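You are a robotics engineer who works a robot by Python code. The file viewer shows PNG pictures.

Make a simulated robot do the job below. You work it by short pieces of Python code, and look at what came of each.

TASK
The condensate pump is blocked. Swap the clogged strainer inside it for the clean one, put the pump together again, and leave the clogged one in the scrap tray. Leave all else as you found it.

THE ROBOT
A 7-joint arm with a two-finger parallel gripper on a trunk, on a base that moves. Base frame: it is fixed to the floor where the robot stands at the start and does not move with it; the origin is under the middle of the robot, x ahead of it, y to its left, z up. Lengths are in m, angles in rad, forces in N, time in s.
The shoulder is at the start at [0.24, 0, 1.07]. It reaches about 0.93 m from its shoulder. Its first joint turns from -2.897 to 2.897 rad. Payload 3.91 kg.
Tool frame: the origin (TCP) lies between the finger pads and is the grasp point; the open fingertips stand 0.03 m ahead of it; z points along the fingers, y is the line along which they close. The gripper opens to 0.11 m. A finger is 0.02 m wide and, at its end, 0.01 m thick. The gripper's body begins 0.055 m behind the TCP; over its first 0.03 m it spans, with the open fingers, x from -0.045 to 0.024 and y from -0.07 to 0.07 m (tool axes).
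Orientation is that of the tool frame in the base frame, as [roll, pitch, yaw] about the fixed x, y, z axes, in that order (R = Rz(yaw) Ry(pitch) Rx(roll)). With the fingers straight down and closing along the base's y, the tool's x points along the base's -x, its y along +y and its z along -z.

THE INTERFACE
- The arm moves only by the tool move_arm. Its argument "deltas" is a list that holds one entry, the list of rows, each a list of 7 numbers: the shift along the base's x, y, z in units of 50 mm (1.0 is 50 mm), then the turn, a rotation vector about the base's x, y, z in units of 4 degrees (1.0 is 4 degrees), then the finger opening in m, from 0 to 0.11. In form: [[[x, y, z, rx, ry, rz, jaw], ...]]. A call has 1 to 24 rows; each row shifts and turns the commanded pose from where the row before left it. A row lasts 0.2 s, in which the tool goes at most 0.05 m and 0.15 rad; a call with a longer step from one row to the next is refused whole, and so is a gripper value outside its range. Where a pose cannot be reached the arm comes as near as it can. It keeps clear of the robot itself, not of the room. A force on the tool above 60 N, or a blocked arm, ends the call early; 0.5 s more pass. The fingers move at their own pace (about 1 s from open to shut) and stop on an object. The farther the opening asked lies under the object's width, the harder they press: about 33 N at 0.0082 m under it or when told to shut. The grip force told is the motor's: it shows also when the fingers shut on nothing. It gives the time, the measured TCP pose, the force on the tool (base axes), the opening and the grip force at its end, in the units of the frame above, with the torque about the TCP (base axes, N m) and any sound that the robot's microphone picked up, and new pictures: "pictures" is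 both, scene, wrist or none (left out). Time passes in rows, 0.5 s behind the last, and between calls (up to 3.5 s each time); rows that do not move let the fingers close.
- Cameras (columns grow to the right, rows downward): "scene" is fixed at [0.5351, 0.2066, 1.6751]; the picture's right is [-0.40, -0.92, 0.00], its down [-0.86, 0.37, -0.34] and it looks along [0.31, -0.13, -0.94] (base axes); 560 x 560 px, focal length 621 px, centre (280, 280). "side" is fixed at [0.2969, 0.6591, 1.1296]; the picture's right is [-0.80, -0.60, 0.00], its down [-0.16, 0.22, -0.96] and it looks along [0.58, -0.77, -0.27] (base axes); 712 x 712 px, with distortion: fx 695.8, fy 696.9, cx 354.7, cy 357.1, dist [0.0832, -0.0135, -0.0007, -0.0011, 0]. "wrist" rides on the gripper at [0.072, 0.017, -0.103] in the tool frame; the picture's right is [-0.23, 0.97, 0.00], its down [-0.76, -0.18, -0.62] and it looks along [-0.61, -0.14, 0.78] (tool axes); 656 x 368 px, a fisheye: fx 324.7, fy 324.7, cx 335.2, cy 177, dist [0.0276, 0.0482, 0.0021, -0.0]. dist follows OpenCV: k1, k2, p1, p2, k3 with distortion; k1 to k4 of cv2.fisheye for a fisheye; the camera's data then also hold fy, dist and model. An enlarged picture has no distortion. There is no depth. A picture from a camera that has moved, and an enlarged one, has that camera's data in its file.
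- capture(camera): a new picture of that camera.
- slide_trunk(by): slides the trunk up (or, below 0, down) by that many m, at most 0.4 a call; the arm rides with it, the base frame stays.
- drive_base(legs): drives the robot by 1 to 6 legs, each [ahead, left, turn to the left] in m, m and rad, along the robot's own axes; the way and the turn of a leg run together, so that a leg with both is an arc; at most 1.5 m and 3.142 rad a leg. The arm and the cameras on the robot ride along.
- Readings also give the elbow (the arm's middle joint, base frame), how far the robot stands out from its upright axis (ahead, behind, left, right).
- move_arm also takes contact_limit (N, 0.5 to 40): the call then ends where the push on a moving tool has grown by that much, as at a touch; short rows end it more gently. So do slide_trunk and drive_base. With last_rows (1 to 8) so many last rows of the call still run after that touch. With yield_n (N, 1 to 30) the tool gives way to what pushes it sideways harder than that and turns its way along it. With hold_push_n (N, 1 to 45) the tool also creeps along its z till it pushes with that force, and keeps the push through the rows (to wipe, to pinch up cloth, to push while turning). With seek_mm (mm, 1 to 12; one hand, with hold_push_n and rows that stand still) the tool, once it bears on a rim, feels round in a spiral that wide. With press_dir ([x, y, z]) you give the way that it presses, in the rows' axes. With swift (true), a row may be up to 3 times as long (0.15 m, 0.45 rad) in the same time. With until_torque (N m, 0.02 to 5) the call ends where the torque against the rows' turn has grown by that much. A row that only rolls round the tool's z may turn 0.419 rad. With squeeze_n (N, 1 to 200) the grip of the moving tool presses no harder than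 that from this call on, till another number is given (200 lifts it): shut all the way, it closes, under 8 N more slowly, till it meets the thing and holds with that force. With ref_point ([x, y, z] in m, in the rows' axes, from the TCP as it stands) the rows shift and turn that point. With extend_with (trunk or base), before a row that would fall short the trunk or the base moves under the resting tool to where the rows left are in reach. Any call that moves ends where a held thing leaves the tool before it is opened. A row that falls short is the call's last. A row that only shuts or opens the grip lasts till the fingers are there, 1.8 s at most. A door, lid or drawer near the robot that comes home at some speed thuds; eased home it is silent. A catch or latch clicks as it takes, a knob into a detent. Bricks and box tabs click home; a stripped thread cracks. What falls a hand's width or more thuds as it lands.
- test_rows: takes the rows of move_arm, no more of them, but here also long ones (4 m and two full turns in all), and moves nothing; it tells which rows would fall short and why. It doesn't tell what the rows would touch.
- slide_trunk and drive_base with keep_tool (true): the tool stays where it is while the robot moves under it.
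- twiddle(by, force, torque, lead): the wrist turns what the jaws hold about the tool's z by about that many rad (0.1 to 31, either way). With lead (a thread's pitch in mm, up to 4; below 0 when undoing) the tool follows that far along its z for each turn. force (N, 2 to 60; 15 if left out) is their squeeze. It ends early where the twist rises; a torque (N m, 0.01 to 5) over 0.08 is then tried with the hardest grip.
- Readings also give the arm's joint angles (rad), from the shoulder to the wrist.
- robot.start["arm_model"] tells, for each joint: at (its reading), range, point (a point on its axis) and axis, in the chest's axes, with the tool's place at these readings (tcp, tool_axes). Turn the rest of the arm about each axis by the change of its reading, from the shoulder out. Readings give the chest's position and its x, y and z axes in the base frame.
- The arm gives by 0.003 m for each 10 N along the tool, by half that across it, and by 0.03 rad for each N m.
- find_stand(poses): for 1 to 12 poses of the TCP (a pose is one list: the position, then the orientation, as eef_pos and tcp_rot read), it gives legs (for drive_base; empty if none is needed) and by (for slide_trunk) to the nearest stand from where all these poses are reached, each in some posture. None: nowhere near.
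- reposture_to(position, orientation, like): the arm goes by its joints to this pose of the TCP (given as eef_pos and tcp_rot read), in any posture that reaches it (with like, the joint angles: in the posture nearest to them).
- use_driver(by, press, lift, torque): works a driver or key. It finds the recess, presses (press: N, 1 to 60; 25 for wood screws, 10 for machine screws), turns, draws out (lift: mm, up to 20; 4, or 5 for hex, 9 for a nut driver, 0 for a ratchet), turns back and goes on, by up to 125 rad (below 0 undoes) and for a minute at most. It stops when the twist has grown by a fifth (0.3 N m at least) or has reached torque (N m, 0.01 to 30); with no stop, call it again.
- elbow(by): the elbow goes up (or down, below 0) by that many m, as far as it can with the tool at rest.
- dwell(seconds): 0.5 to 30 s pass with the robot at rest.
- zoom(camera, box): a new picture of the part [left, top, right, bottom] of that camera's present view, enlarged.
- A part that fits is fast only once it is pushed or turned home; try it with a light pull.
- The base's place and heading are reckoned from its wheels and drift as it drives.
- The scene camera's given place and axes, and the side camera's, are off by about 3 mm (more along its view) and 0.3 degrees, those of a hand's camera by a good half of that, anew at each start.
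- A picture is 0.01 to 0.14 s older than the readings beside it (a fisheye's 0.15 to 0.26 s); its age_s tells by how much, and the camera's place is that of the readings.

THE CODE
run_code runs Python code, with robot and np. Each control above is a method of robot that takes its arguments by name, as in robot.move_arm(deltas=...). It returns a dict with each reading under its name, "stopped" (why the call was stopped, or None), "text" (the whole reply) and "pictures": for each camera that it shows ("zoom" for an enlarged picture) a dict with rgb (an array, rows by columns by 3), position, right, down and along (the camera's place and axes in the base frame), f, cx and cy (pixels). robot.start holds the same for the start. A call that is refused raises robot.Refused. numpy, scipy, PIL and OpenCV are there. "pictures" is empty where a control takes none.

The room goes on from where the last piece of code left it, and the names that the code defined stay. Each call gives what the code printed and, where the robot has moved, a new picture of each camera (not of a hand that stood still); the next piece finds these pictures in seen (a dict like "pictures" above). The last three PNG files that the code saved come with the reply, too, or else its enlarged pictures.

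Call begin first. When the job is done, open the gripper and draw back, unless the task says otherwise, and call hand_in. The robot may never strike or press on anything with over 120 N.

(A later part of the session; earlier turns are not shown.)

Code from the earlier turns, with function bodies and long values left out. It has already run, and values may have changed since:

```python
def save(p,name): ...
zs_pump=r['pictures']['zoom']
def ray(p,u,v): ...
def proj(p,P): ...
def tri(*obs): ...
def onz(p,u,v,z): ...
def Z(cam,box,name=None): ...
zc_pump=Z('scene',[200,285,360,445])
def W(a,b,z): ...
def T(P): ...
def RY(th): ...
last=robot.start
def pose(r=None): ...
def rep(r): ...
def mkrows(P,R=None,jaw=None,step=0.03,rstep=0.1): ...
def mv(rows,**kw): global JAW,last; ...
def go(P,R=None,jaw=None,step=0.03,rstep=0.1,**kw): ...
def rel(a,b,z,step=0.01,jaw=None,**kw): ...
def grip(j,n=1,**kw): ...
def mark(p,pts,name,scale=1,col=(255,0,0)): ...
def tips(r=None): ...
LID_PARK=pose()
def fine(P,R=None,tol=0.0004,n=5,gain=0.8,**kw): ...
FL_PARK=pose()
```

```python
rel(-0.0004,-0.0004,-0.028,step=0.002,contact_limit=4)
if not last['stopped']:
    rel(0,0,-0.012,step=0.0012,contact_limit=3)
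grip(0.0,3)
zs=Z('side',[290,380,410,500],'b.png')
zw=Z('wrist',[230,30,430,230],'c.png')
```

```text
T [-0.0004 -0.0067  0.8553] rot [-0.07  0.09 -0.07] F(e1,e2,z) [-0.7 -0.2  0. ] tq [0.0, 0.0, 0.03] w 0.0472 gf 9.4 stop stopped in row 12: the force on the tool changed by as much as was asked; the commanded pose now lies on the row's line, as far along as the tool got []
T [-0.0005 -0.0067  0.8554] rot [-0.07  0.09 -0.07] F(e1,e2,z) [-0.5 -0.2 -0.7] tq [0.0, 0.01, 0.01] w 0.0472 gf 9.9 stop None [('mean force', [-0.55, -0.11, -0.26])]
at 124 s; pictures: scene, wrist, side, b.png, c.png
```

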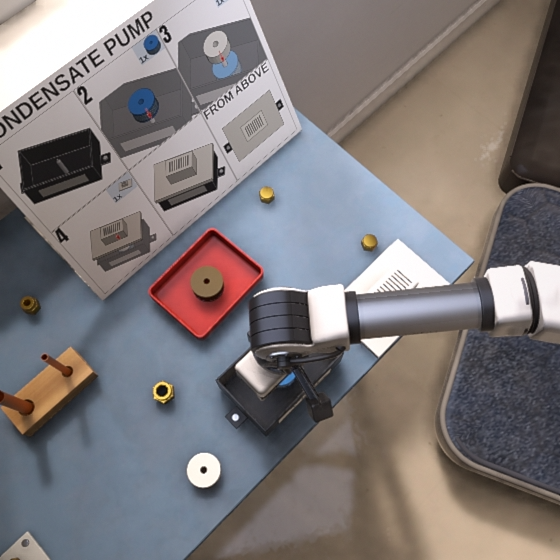

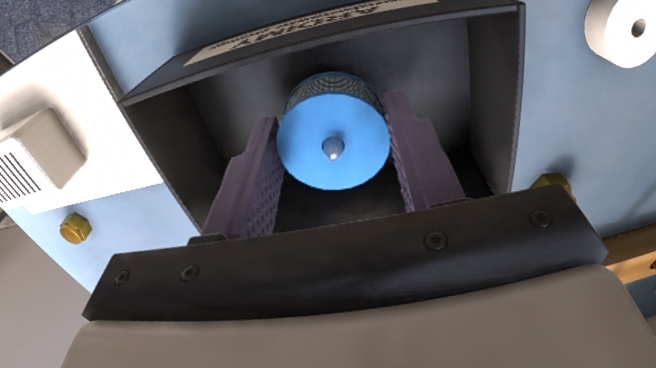

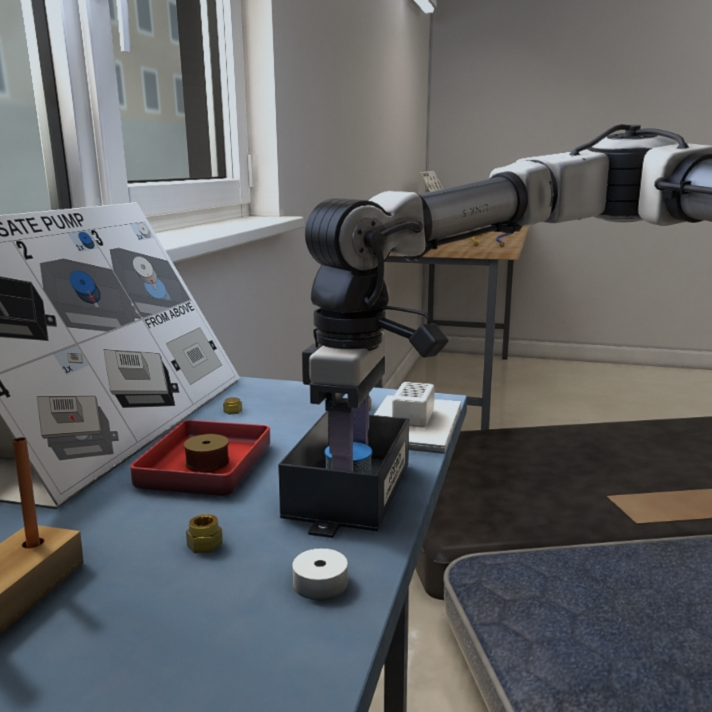

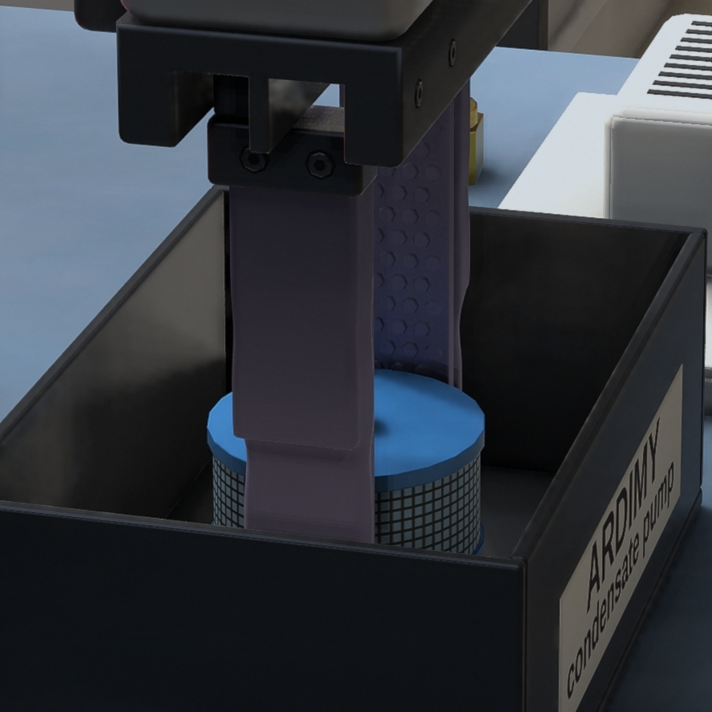

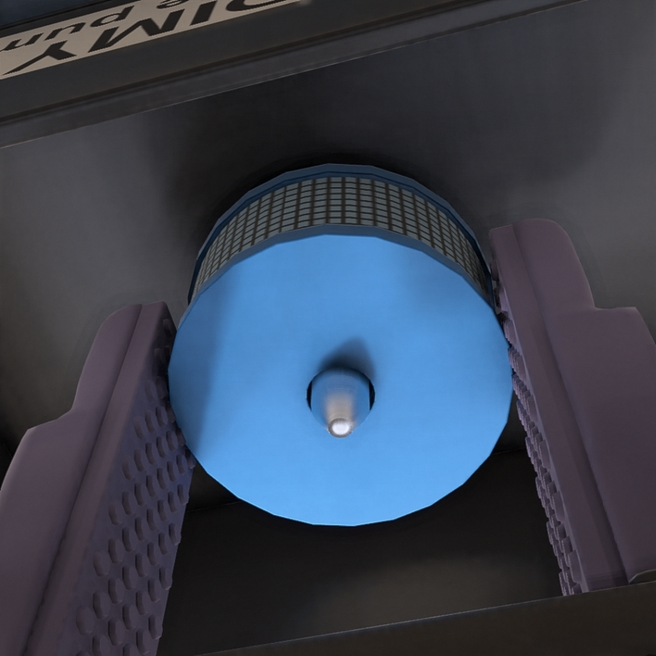

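```python
rel(-0.0008,0,0); grip(0.0,2)
rel(0,0,-0.020,step=0.0012,contact_limit=4)
grip(0.0,3)
zs=Z('side',[290,380,410,500],'b.png')
zw=Z('wrist',[230,30,430,230],'c.png')
```

```text
T [ 0.0001 -0.0059  0.8545] rot [-0.07  0.09 -0.07] F(e1,e2,z) [-0.1  0.  -0.1] tq [0.01, -0.01, -0.02] w 0.0472 gf 9.6 stop None []
T [-0.     -0.0059  0.8545] rot [-0.07  0.09 -0.07] F(e1,e2,z) [-0.7  1.1  0.6] tq [0.01, 0.03, -0.01] w 0.0472 gf 10.0 stop None [('mean force', [-0.21, 0.02, 0.04])]
T [ 0.0004 -0.0056  0.8401] rot [-0.07  0.09 -0.07] F(e1,e2,z) [-0.2 -0.6  0.2] tq [0.01, -0.01, 0.01] w 0.0472 gf 9.5 stop stopped in row 16: the force on the tool changed by as much as was asked; the commanded pose now lies on the row's line, as far along as the tool got []
T [ 0.0004 -0.0056  0.8401] rot [-0.07  0.09 -0.07] F(e1,e2,z) [ 0.4 -0.1 -0.5] tq [-0.01, -0.04, -0.05] w 0.0472 gf 9.3 stop None [('mean force', [-0.17, 0.06, 0.06])]
at 129 s; pictures: scene, wrist, side, b.png, c.png
```

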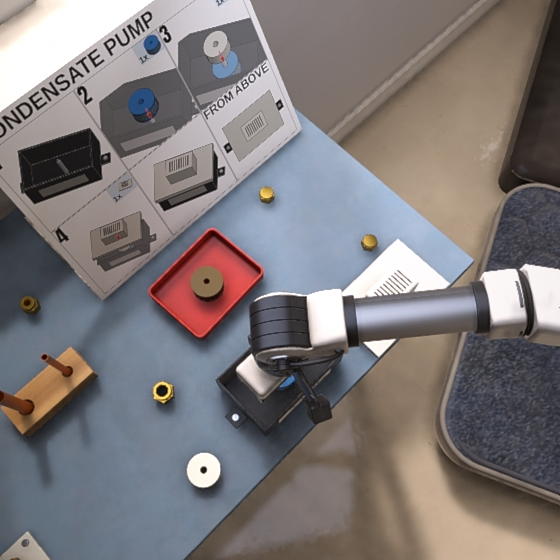

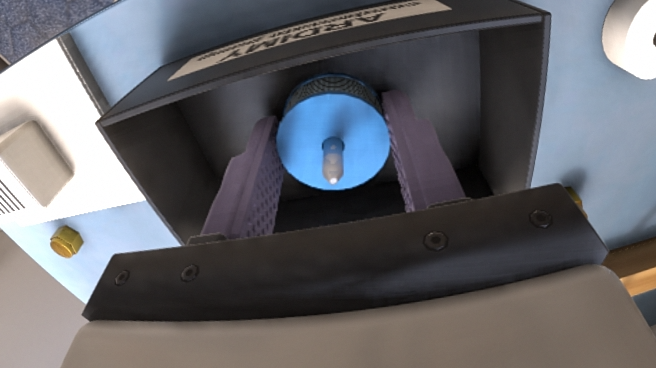

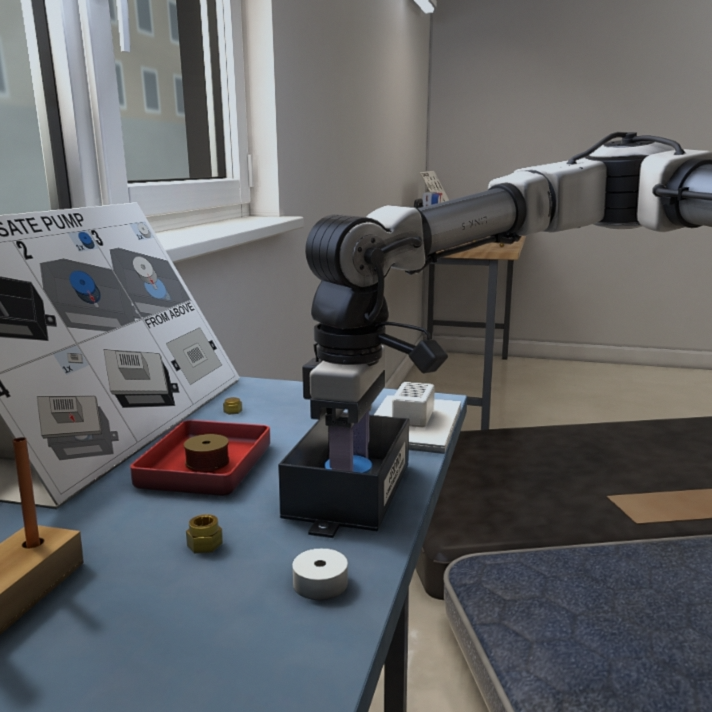

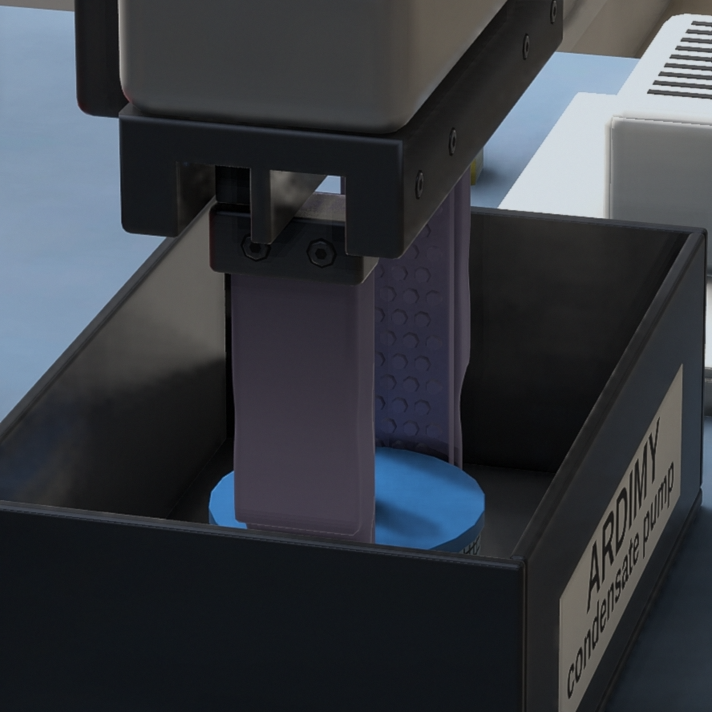

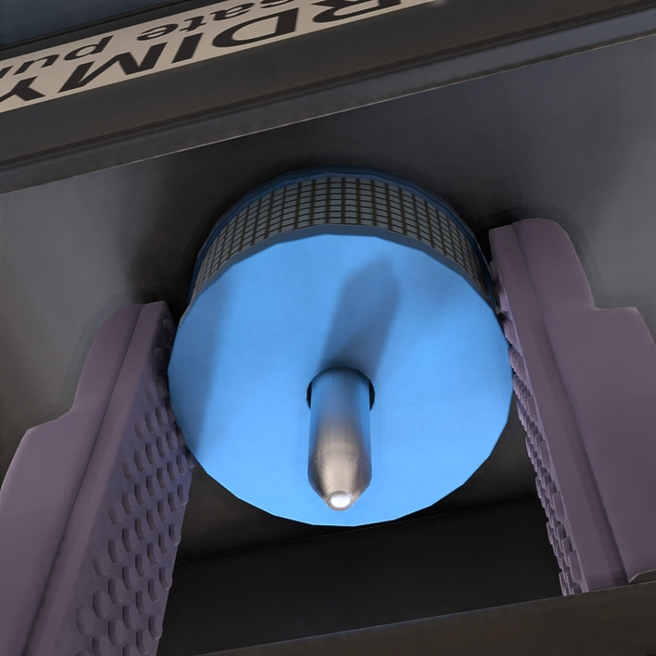

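```python
grip(0.064)
rel(0,0,0.03,step=0.006); rel(0,0,0.06,step=0.012)
zs_seat=Z('side',[290,380,410,500],'a.png')
fp=T(FL_PARK[0]); print(fp)
go(W(fp[0],fp[1],0.93),jaw=0.066,step=0.022)
go(W(fp[0],fp[1],0.88),step=0.01)
go(W(fp[0],fp[1],0.840),step=0.005,contact_limit=4)
if not last['stopped']:
    fine(W(fp[0],fp[1],0.8348),gain=0.6,tol=0.0007,n=4,contact_limit=4)
grip(0.055,3)
zw=Z('wrist',[230,30,430,230],'b.png')
```

```text
T [ 0.0005 -0.0057  0.8402] rot [-0.07  0.09 -0.07] F(e1,e2,z) [ 0.8 -0.4 -0.1] tq [-0.04, -0.03, 0.0] w 0.0641 gf 0.0 stop None [('mean force', [0.02, -0.2, -0.18])]
T [-0.0002 -0.0054  0.8695] rot [-0.07  0.09 -0.07] F(e1,e2,z) [-0.1  0.  -0.1] tq [-0.03, 0.0, -0.01] w 0.0641 gf 0.2 stop None []
T [ 0.0003 -0.0053  0.9299] rot [-0.01  0.12  0.05] F(e1,e2,z) [0.  0.9 0. ] tq [0.02, 0.0, 0.02] w 0.0641 gf 0.0 stop None []
[-0.0222  0.1591  0.8346]
T [-0.0241  0.1578  0.9308] rot [ 0.11 -0.2  -0.07] F(e1,e2,z) [-0.8 -0.3 -0.1] tq [0.01, -0.06, -0.03] w 0.0658 gf 0.0 stop None []
T [-0.0211  0.1602  0.8796] rot [-0.27  0.14 -0.07] F(e1,e2,z) [-0.5  0.4  0.2] tq [-0.01, 0.01, 0.01] w 0.0658 gf 0.1 stop None []
T [-0.0221  0.1591  0.8397] rot [ 0.3  -0.19 -0.01] F(e1,e2,z) [-0.1  0.  -0.4] tq [0.02, 0.0, 0.02] w 0.0658 gf 0.1 stop None []
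T [-0.0224  0.1587  0.8357] rot [ 0.3  -0.19 -0.01] F(e1,e2,z) [0.6 0.7 1.1] tq [-0.04, 0.01, 0.02] w 0.0658 gf 0.0 stop None []
T [-0.0222  0.159   0.8357] rot [-0.2   0.11  0.05] F(e1,e2,z) [ 0.1 -1.   0.3] tq [-0.02, -0.03, 0.03] w 0.0658 gf 0.0 stop None []
T [-0.0225  0.1602  0.8352] rot [-0.2   0.11  0.05] F(e1,e2,z) [-0.5 -0.5 -0.4] tq [0.01, 0.01, -0.04] w 0.0658 gf 0.1 stop None []
T [-0.0231  0.1583  0.8358] rot [0.34 0.01 0.05] F(e1,e2,z) [-0.3 -0.3  0.2] tq [0.0, 0.01, 0.03] w 0.0658 gf 0.1 stop None []
T [-0.023   0.1584  0.8358] rot [0.34 0.01 0.05] F(e1,e2,z) [-0.5 -0.2  0.6] tq [0.02, -0.02, -0.01] w 0.0549 gf 0.0 stop None [('mean force', [0.08, -0.13, -0.08])]
at 143 s; pictures: scene, wrist, side, a.png, b.png
```

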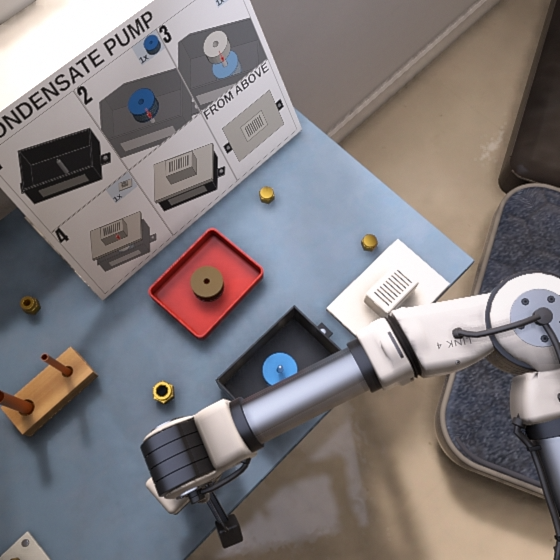

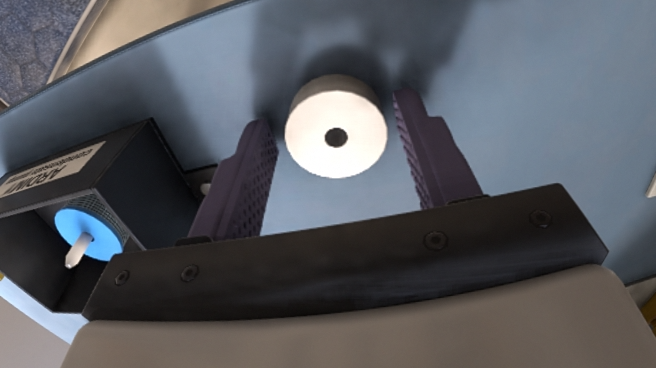

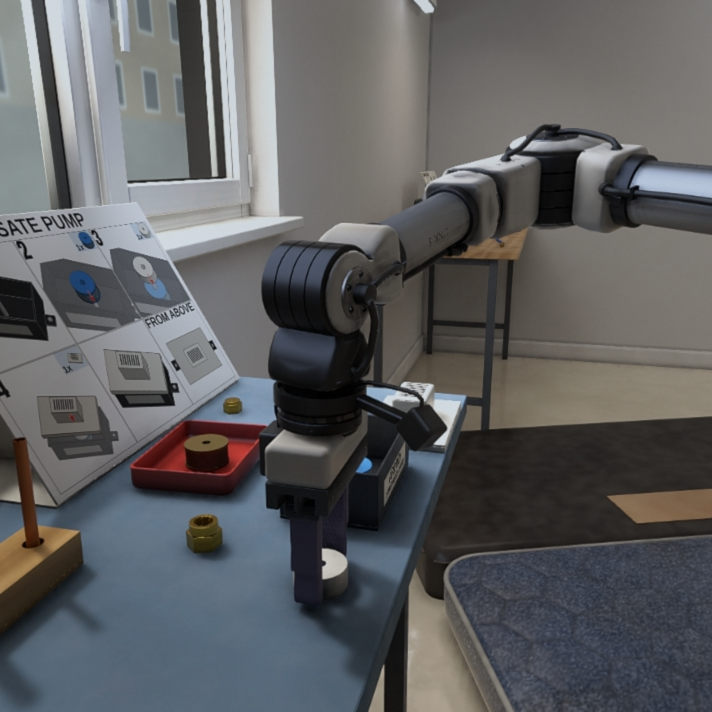

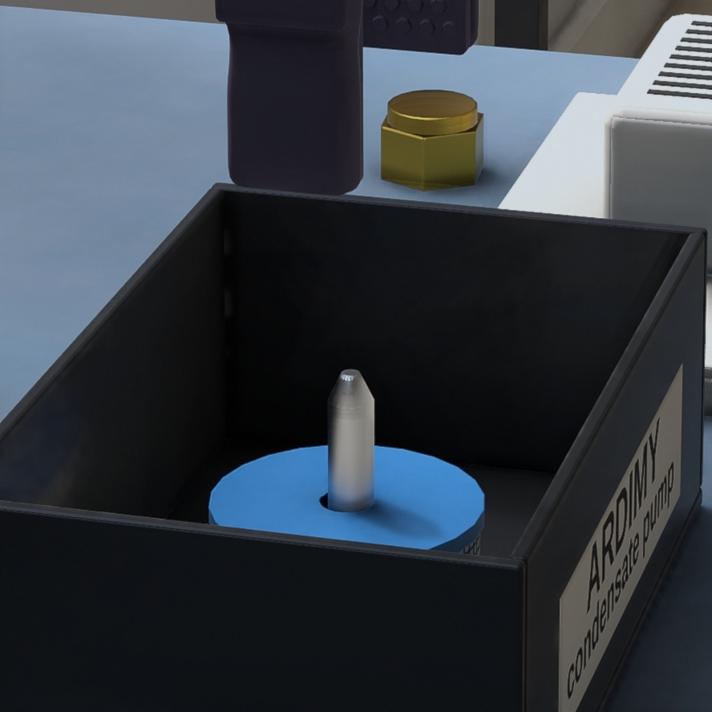

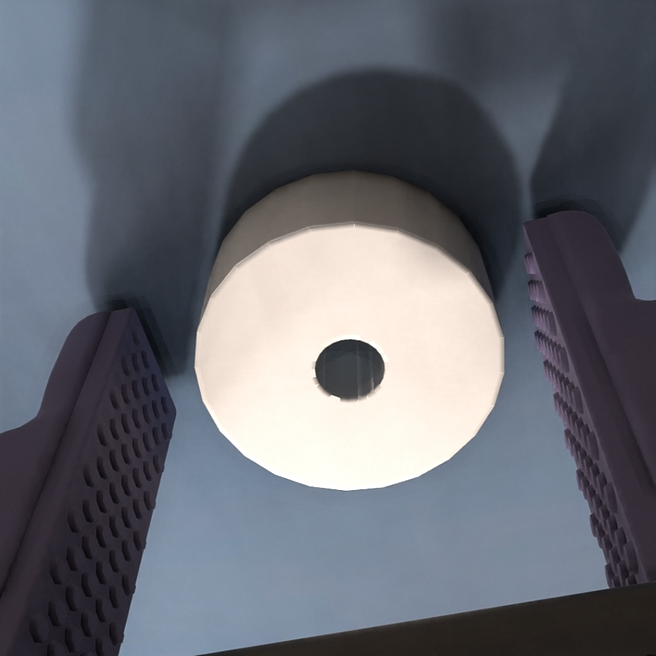

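```python
rel(-0.0005,0.0008,0); grip(0.055,1)
grip(0.0,1,squeeze_n=12); grip(0.0,4)
FL2=pose()
rel(0,0,0.02,step=0.005); rel(0,0,0.07,step=0.012)
go(W(0.0003,-0.0055,0.925),step=0.02)
go(W(0.0003,-0.0055,0.903),step=0.005)
fine(W(0.0003,-0.0055,0.896),gain=0.6,tol=0.0007,n=4)
grip(0.0,2)
zs=Z('side',[290,380,410,500],'b.png')
zw=Z('wrist',[230,30,430,230],'a.png')
```

```text
T [-0.0218  0.1595  0.836 ] rot [0.34 0.01 0.05] F(e1,e2,z) [-0.5  0.3 -0.2] tq [0.0, 0.0, -0.03] w 0.0549 gf 0.1 stop None []
T [-0.022   0.1595  0.836 ] rot [0.34 0.01 0.05] F(e1,e2,z) [-0.5  1.  -0.4] tq [0.02, 0.04, -0.02] w 0.0549 gf 0.1 stop None [('mean force', [0.15, 0.11, -0.38])]
T [-0.022   0.1595  0.836 ] rot [0.34 0.01 0.05] F(e1,e2,z) [ 0.   0.1 -0.2] tq [0.01, 0.0, 0.01] w 0.0436 gf 9.5 stop None [('mean force', [0.13, 0.01, 0.0])]
T [-0.022   0.1595  0.8359] rot [0.34 0.01 0.05] F(e1,e2,z) [-0.2  0.2 -1.1] tq [0.0, -0.03, -0.02] w 0.0436 gf 10.5 stop None [('mean force', [-0.17, 0.05, -0.01])]
T [-0.0227  0.1589  0.8538] rot [0.34 0.01 0.05] F(e1,e2,z) [ 0.2 -1.1 -0.4] tq [0.0, 0.01, -0.01] w 0.0436 gf 9.7 stop None []
T [-0.0243  0.1598  0.9249] rot [0.34 0.01 0.05] F(e1,e2,z) [-0.   0.4 -0.2] tq [-0.04, -0.01, 0.0] w 0.0436 gf 9.8 stop None []
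T [ 0.0014 -0.0049  0.9235] rot [-0.2   0.11 -0.01] F(e1,e2,z) [0.1 1.  0.2] tq [0.0, -0.04, 0.0] w 0.0436 gf 9.8 stop None []
T [-0.0002 -0.0056  0.9039] rot [-0.2   0.11 -0.01] F(e1,e2,z) [ 0.7 -0.3 -0.6] tq [0.03, -0.01, -0.01] w 0.0436 gf 9.2 stop None []
T [-0.0006 -0.0067  0.8994] rot [-0.24  0.21 -0.01] F(e1,e2,z) [-0.9  0.1 -0.1] tq [0.0, 0.0, 0.0] w 0.0436 gf 10.3 stop None []
T [ 0.001  -0.0059  0.8981] rot [-0.02 -0.19 -0.07] F(e1,e2,z) [ 0.4 -0.1  0.5] tq [0.01, 0.01, 0.01] w 0.0436 gf 9.8 stop None []
T [ 0.0015 -0.0051  0.8972] rot [-0.02 -0.19 -0.07] F(e1,e2,z) [ 0.2  0.2 -0.2] tq [0.01, 0.04, -0.01] w 0.0436 gf 9.4 stop None []
T [ 0.0004 -0.0052  0.8961] rot [-0.02 -0.19  0.05] F(e1,e2,z) [-1.1  1.   0.1] tq [0.02, 0.0, -0.03] w 0.0436 gf 9.7 stop None []
T [ 0.0004 -0.0052  0.8961] rot [-0.02 -0.19  0.05] F(e1,e2,z) [ 0.5 -0.2 -0.2] tq [-0.01, 0.01, 0.02] w 0.0436 gf 9.8 stop None [('mean force', [-0.25, -0.26, -0.23])]
at 156 s; pictures: scene, wrist, side, b.png, a.png
```

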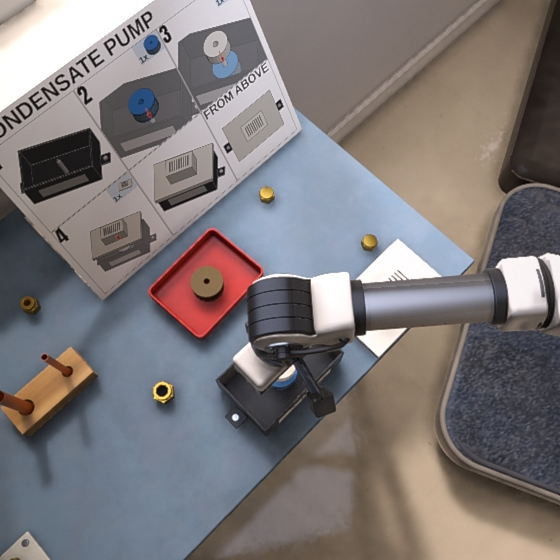

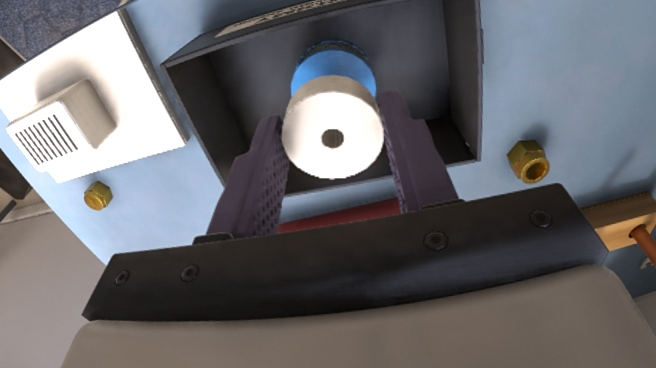

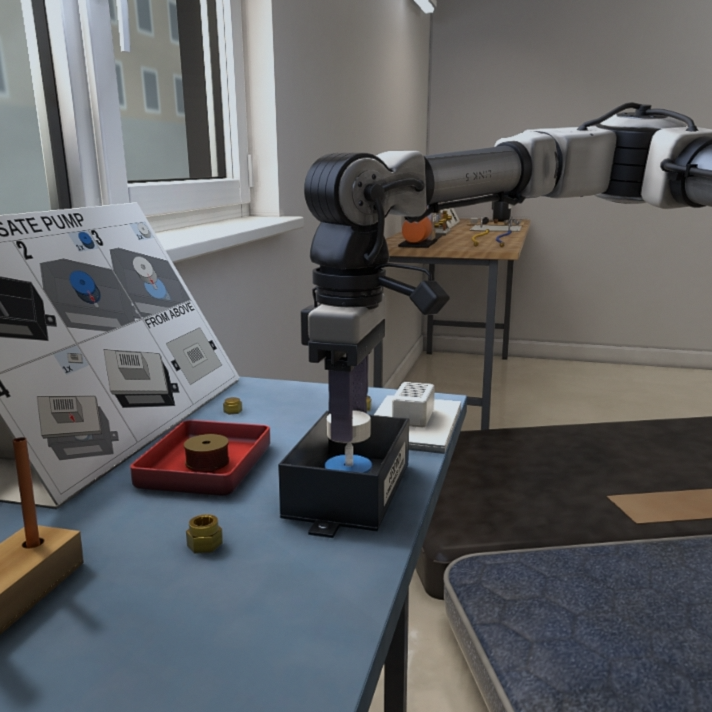

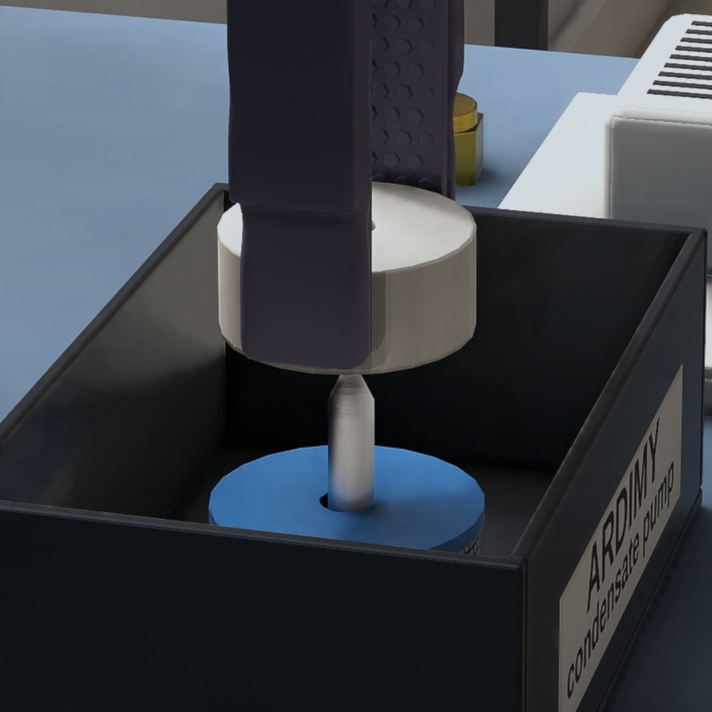

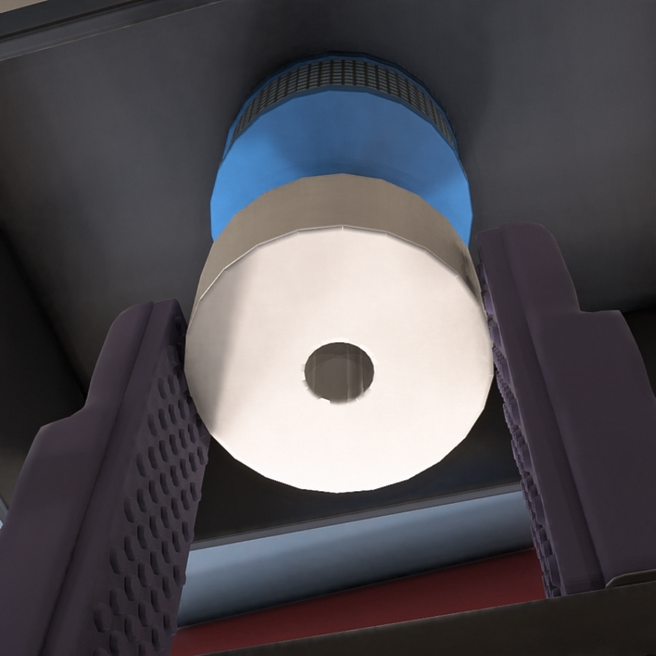

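```python
rel(-0.0006,-0.0002,-0.006,step=0.002,contact_limit=4)
rel(0,0,-0.032,step=0.0014,contact_limit=4)
grip(0.0,3)
zs=Z('side',[290,380,410,500],'b.png')
zw=Z('wrist',[230,30,430,230],'a.png')
```

```text
T [ 0.0006 -0.0079  0.8891] rot [-0.02 -0.19  0.05] F(e1,e2,z) [-0.6 -0.2 -0.1] tq [-0.01, -0.01, 0.04] w 0.0436 gf 10.4 stop None []
T [ 0.0002 -0.0056  0.8633] rot [-0.02 -0.19  0.05] F(e1,e2,z) [-1.1 -0.2  1.5] tq [0.04, 0.03, 0.0] w 0.0436 gf 9.4 stop stopped in row 23: the force on the tool changed by as much as was asked; the commanded pose now lies on the row's line, as far along as the tool got []
T [ 0.0003 -0.0057  0.8633] rot [-0.02 -0.19  0.05] F(e1,e2,z) [-1.4 -1.4 -0.4] tq [-0.03, 0.0, 0.0] w 0.0436 gf 10.0 stop None [('mean force', [-0.26, -0.05, -0.28])]
at 163 s; pictures: scene, wrist, side, b.png, a.png
```

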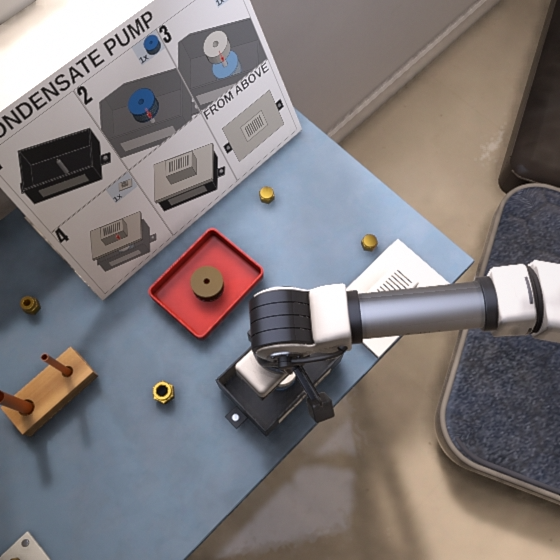

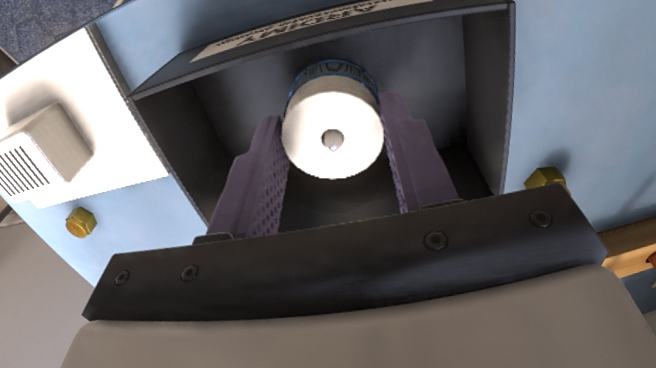

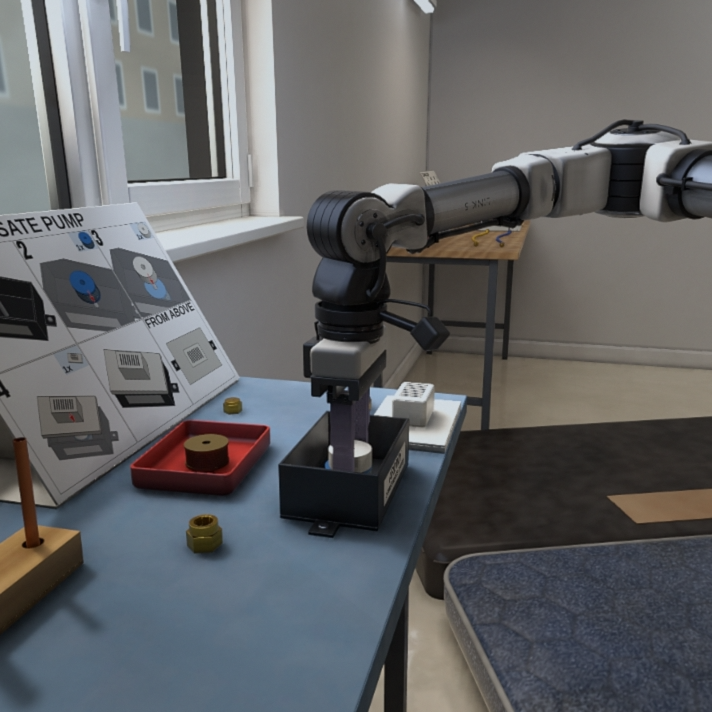

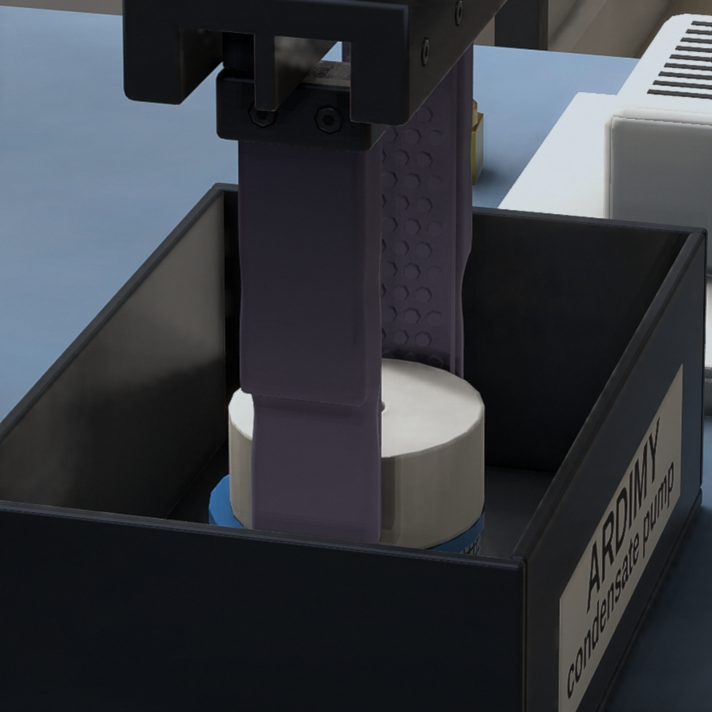

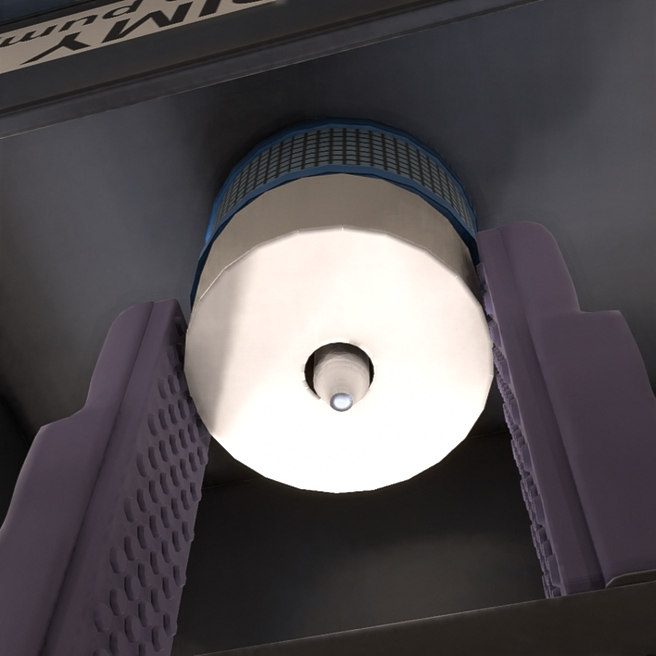

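```python
grip(0.062)
rel(0,0,0.03,step=0.006); rel(0,0,0.06,step=0.012)
zs=Z('side',[290,380,410,500],'a.png')
lp=T(LID_PARK[0]); print(lp)
go(W(lp[0],lp[1],0.95),jaw=0.092,step=0.022)
go(W(lp[0],lp[1],0.90),step=0.01)
go(W(lp[0],lp[1],0.855),step=0.005,contact_limit=4)
if not last['stopped']:
    fine(W(lp[0],lp[1],0.8495),gain=0.6,tol=0.0007,n=4,contact_limit=4)
grip(0.082,3)
zw=Z('wrist',[200,20,480,300],'b.png')
zc=Z('scene',[200,285,360,445],'c.png')
```

```text
T [ 0.0001 -0.0061  0.8632] rot [-0.02 -0.19  0.05] F(e1,e2,z) [0.  0.  0.2] tq [0.0, 0.0, 0.0] w 0.062 gf 0.0 stop None [('mean force', [0.29, 0.15, 0.16])]
T [ 0.0005 -0.0048  0.8943] rot [-0.02 -0.19  0.05] F(e1,e2,z) [0.6 0.2 0.5] tq [0.03, -0.01, -0.04] w 0.062 gf 0.0 stop None []
T [ 0.0005 -0.0048  0.9544] rot [-0.02 -0.19  0.05] F(e1,e2,z) [ 1.  -0.5  0.3] tq [-0.04, 0.0, 0.01] w 0.062 gf 0.1 stop None []
[-0.0291 -0.1993  0.8497]
T [-0.031  -0.1997  0.9471] rot [ 0.09 -0.15  0.05] F(e1,e2,z) [-0.1 -0.2  0.1] tq [-0.04, -0.01, 0.0] w 0.0926 gf 0.1 stop None []
T [-0.029  -0.1991  0.9005] rot [-0.02 -0.19  0.05] F(e1,e2,z) [-1.1 -0.6  0. ] tq [0.01, 0.03, 0.0] w 0.0926 gf 0.0 stop None []
T [-0.0277 -0.201   0.8559] rot [ 0.27  0.35 -0.01] F(e1,e2,z) [-0.3 -0.3 -0.3] tq [-0.01, 0.04, 0.02] w 0.0926 gf 0.0 stop None []
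T [-0.0293 -0.1996  0.8521] rot [-0.45 -0.05  0.11] F(e1,e2,z) [ 0.6 -0.6  0.5] tq [0.0, 0.0, 0.0] w 0.0926 gf 0.0 stop None []
T [-0.0302 -0.1981  0.8508] rot [ 0.03 -0.17  0.05] F(e1,e2,z) [ 0.6 -0.4  0. ] tq [0.02, 0.01, -0.04] w 0.0926 gf 0.0 stop None []
T [-0.0282 -0.1999  0.8507] rot [ 0.03 -0.17  0.05] F(e1,e2,z) [-0.3 -0.7  0.6] tq [-0.01, 0.04, -0.04] w 0.0926 gf 0.0 stop None []
T [-0.0283 -0.1982  0.8492] rot [ 0.03 -0.17  0.05] F(e1,e2,z) [ 0.2 -0.6 -0.5] tq [-0.02, 0.0, 0.01] w 0.0926 gf 0.0 stop None []
T [-0.0282 -0.1982  0.8491] rot [ 0.11 -0.02  0.05] F(e1,e2,z) [-0.1 -0.1 -0.3] tq [0.02, 0.01, -0.01] w 0.086 gf 0.1 stop None [('mean force', [-0.01, -0.03, -0.14])]
at 177 s; pictures: scene, wrist, side, a.png, b.png, c.png
```

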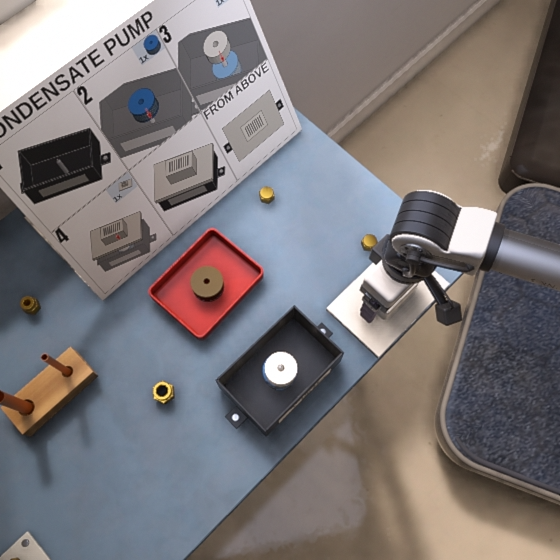

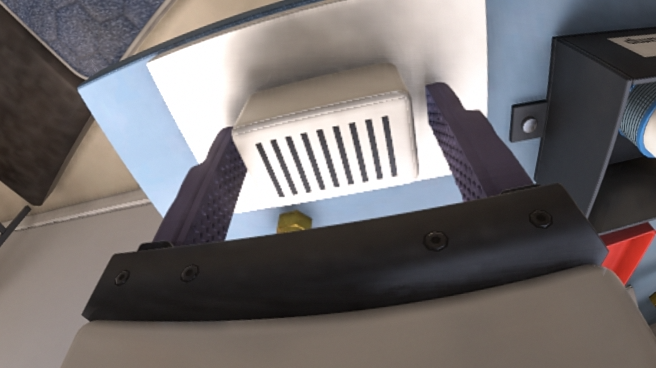

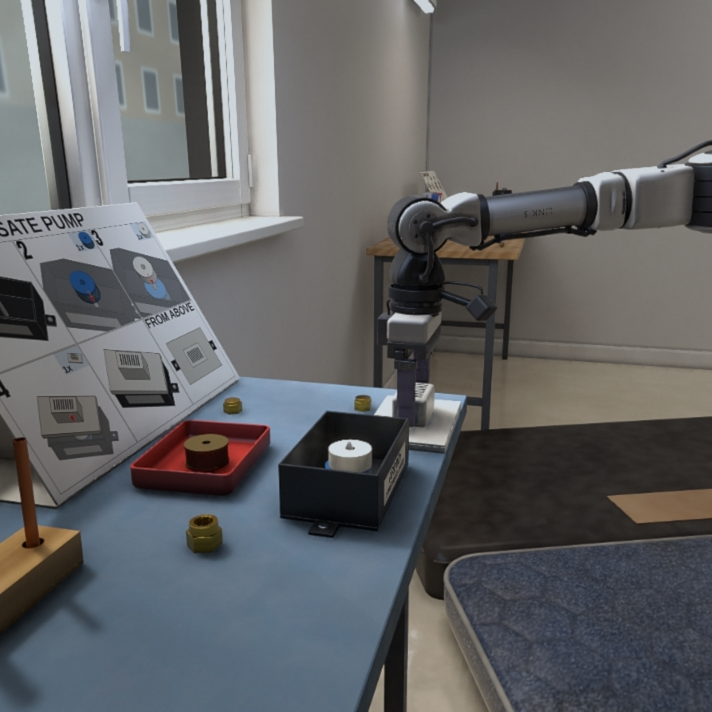

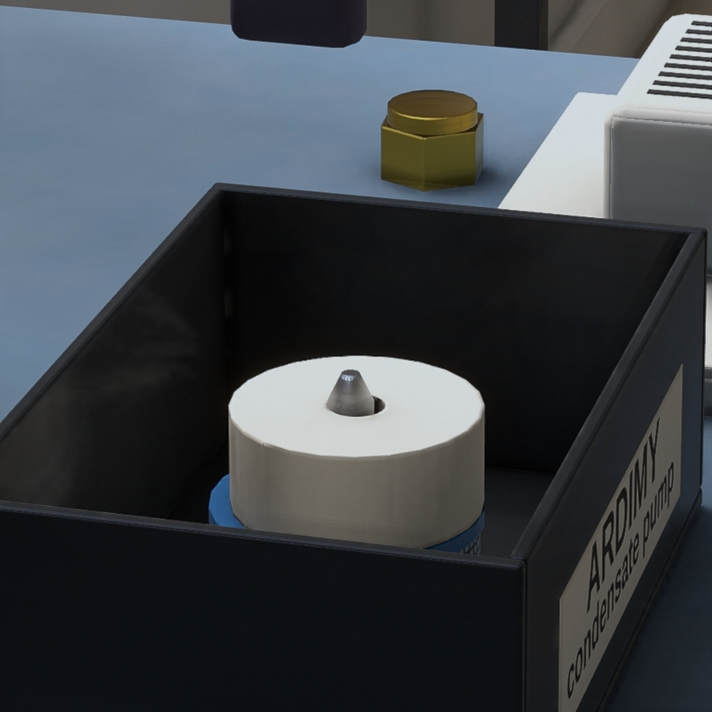

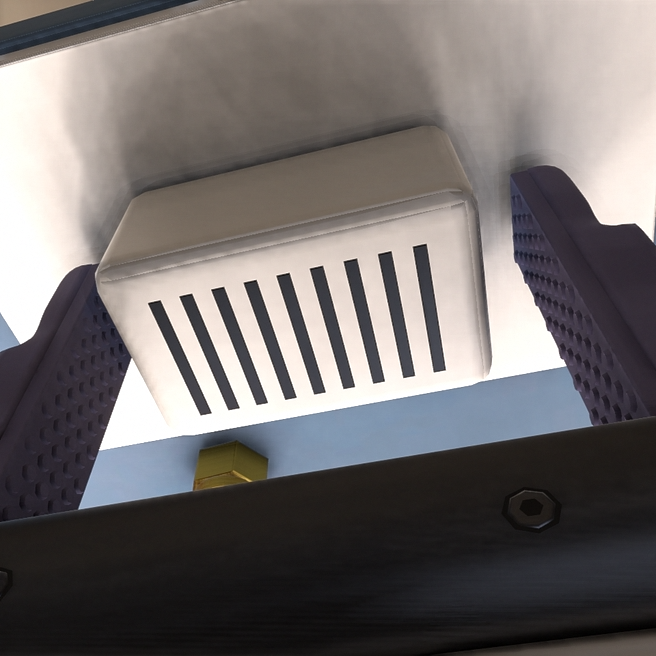

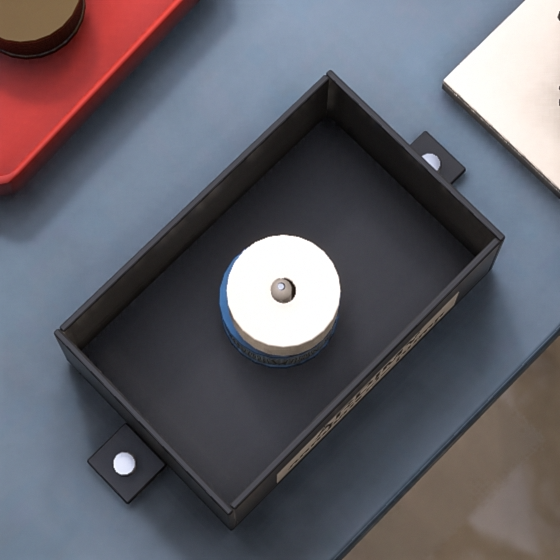

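```python
rel(-0.0003,-0.0015,0); grip(0.082,1)
grip(0.0,1,squeeze_n=25); grip(0.0,4)
LID2=pose()
rel(0,0,0.02,step=0.005); rel(0,0,0.07,step=0.012)
go(W(0.0005,-0.0055,0.938),step=0.018)
go(W(0.0005,-0.0055,0.915),step=0.005)
fine(W(0.0005,-0.0055,0.910),gain=0.6,tol=0.0006,n=5)
grip(0.0,2)
zs=Z('side',[260,370,440,550],'a.png')
zc=Z('scene',[200,285,360,445],'b.png')
```

```text
T [-0.0283 -0.2001  0.8492] rot [ 0.11 -0.02  0.05] F(e1,e2,z) [-0.4 -0.1  0.7] tq [0.01, -0.01, 0.0] w 0.0832 gf 0.0 stop None []
T [-0.0283 -0.2001  0.8492] rot [ 0.11 -0.02  0.05] F(e1,e2,z) [ 0.6 -0.9  0.9] tq [-0.01, 0.02, -0.03] w 0.0824 gf 0.0 stop None [('mean force', [-0.15, 0.12, 0.15])]
T [-0.0283 -0.2     0.8493] rot [ 0.11 -0.02  0.05] F(e1,e2,z) [ 0.6 -0.4 -0.6] tq [0.01, -0.04, -0.01] w 0.0699 gf 22.8 stop None [('mean force', [0.11, 0.22, -0.02])]
T [-0.0284 -0.2     0.8493] rot [ 0.11 -0.02  0.05] F(e1,e2,z) [-1.  -0.1  1. ] tq [0.19, 0.11, 0.06] w 0.0699 gf 22.8 stop None [('mean force', [0.11, -0.22, -0.03])]
T [-0.0282 -0.2006  0.8681] rot [ 0.11 -0.02 -0.07] F(e1,e2,z) [-0.8 -0.3 -2.1] tq [0.0, 0.01, -0.01] w 0.0699 gf 23.2 stop None []
T [-0.0285 -0.2005  0.9395] rot [ 0.11 -0.02 -0.07] F(e1,e2,z) [-0.3  0.1 -3.3] tq [0.0, -0.02, 0.0] w 0.0699 gf 23.1 stop None []
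T [ 0.0017 -0.0072  0.9377] rot [-0.01 -0.07 -0.07] F(e1,e2,z) [-0.3 -0.7 -2.6] tq [0.01, 0.0, 0.0] w 0.0699 gf 22.9 stop None []
T [ 0.0005 -0.0039  0.916 ] rot [-0.01 -0.07 -0.07] F(e1,e2,z) [ 1.3  0.6 -2.1] tq [-0.01, 0.02, 0.0] w 0.0699 gf 23.1 stop None []
T [-0.     -0.0045  0.9112] rot [ 0.11 -0.02 -0.07] F(e1,e2,z) [-0.4  0.3 -2.9] tq [-0.01, 0.01, 0.02] w 0.0699 gf 22.8 stop None []
T [-0.0001 -0.0058  0.9115] rot [ 0.11 -0.02 -0.07] F(e1,e2,z) [-0.6 -0.4 -3. ] tq [0.01, 0.04, -0.01] w 0.0699 gf 22.9 stop None []
T [-0.0006 -0.0046  0.9096] rot [-0.01 -0.07 -0.07] F(e1,e2,z) [ 0.   0.9 -2. ] tq [0.0, 0.02, 0.01] w 0.0699 gf 23.3 stop None []
T [ 0.0006 -0.0057  0.9108] rot [ 0.11 -0.02 -0.07] F(e1,e2,z) [-0.8  0.1 -2.2] tq [0.01, 0.01, -0.03] w 0.0699 gf 22.7 stop None []
T [ 0.0004 -0.0055  0.9108] rot [ 0.11 -0.02 -0.07] F(e1,e2,z) [ 0.9 -0.  -2.2] tq [0.01, 0.0, -0.02] w 0.0699 gf 22.8 stop None []
T [ 0.0004 -0.0055  0.9108] rot [-0.01 -0.07 -0.07] F(e1,e2,z) [-0.4 -0.3 -1.8] tq [-0.02, 0.01, 0.0] w 0.0699 gf 23.0 stop None [('mean force', [0.12, 0.01, -2.47])]
at 190 s; pictures: scene, wrist, side, a.png, b.png
```

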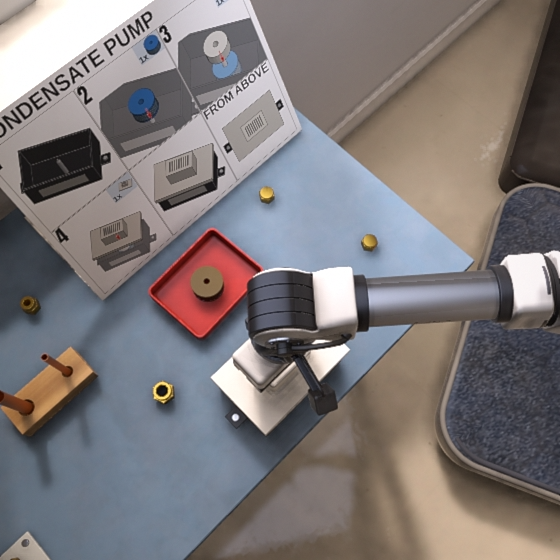

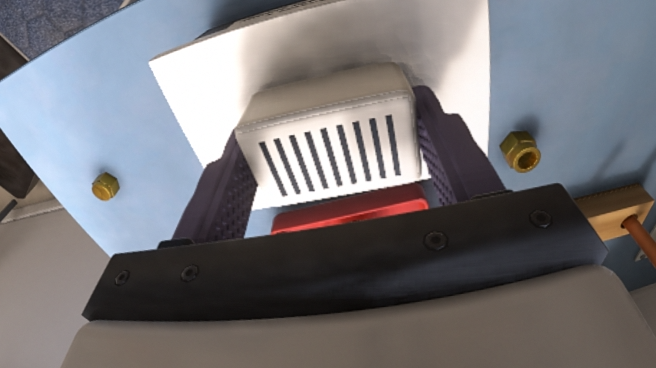

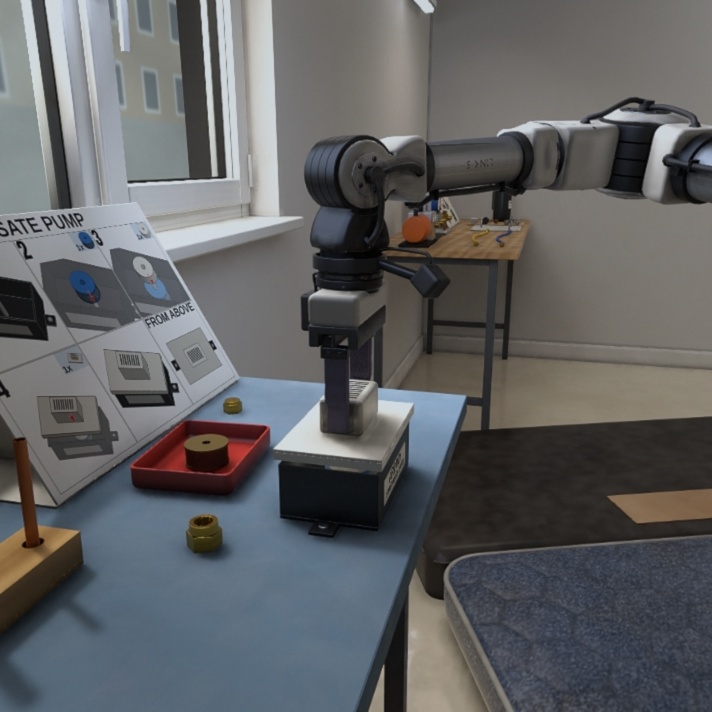

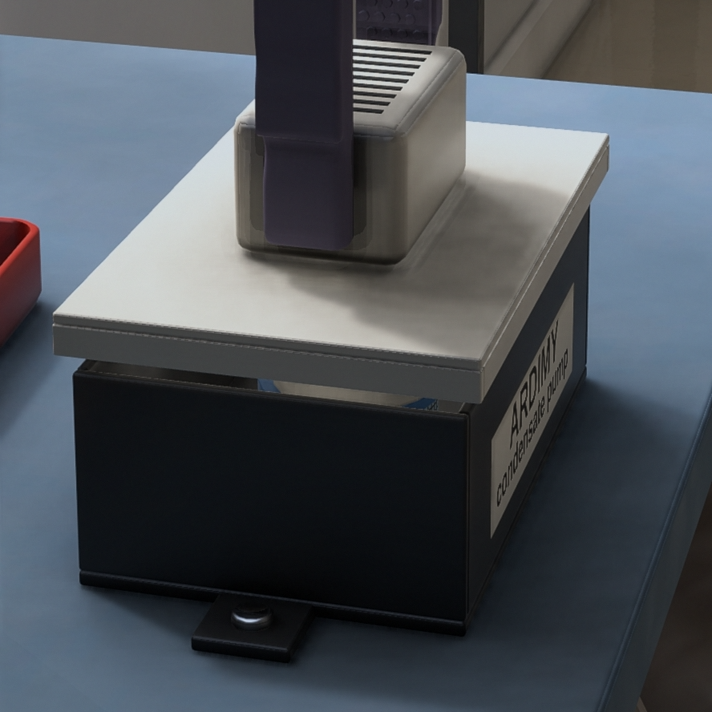

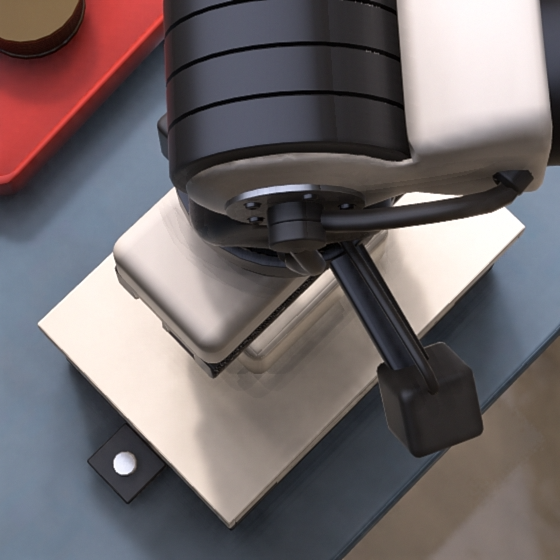

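```python
for a,b,a0,b0 in [((37,324),(53,314),(40,331),(53,367)),((230,527),(482,362),(229,529),(480,416)),((526,229),(608,134),(519,236),(605,179))]:
    print(T(tri((zc,*a),(zs,*b))[0])-T(tri((zc_pump,*a0),(zs_pump,*b0))[0]))
```

```text
[-0.0002 -0.0003  0.0133]
[-0.0006  0.      0.0132]
[-0.0008 -0.0006  0.013 ]
at 190 s; pictures: none, as the robot has not moved
```

```python
rel(0.0004,0.0002,-0.018,step=0.001,contact_limit=5)
grip(0.0,3)
zs=Z('side',[260,370,440,550],'a.png')
zc=Z('scene',[200,285,360,445],'b.png')
```

```text
T [ 0.001  -0.0048  0.8973] rot [-0.01 -0.07 -0.07] F(e1,e2,z) [ 0.7 -0.3 -1.8] tq [-0.03, -0.01, -0.03] w 0.0699 gf 22.7 stop stopped in row 18: the force on the tool changed by as much as was asked; the commanded pose now lies on the row's line, as far along as the tool got []
T [ 0.0011 -0.0048  0.8974] rot [ 0.11 -0.02 -0.07] F(e1,e2,z) [ 0.6 -0.6 -2.9] tq [-0.01, -0.01, -0.01] w 0.0699 gf 22.9 stop None [('mean force', [-0.16, 0.36, -2.39])]
at 195 s; pictures: scene, wrist, side, a.png, b.png
```

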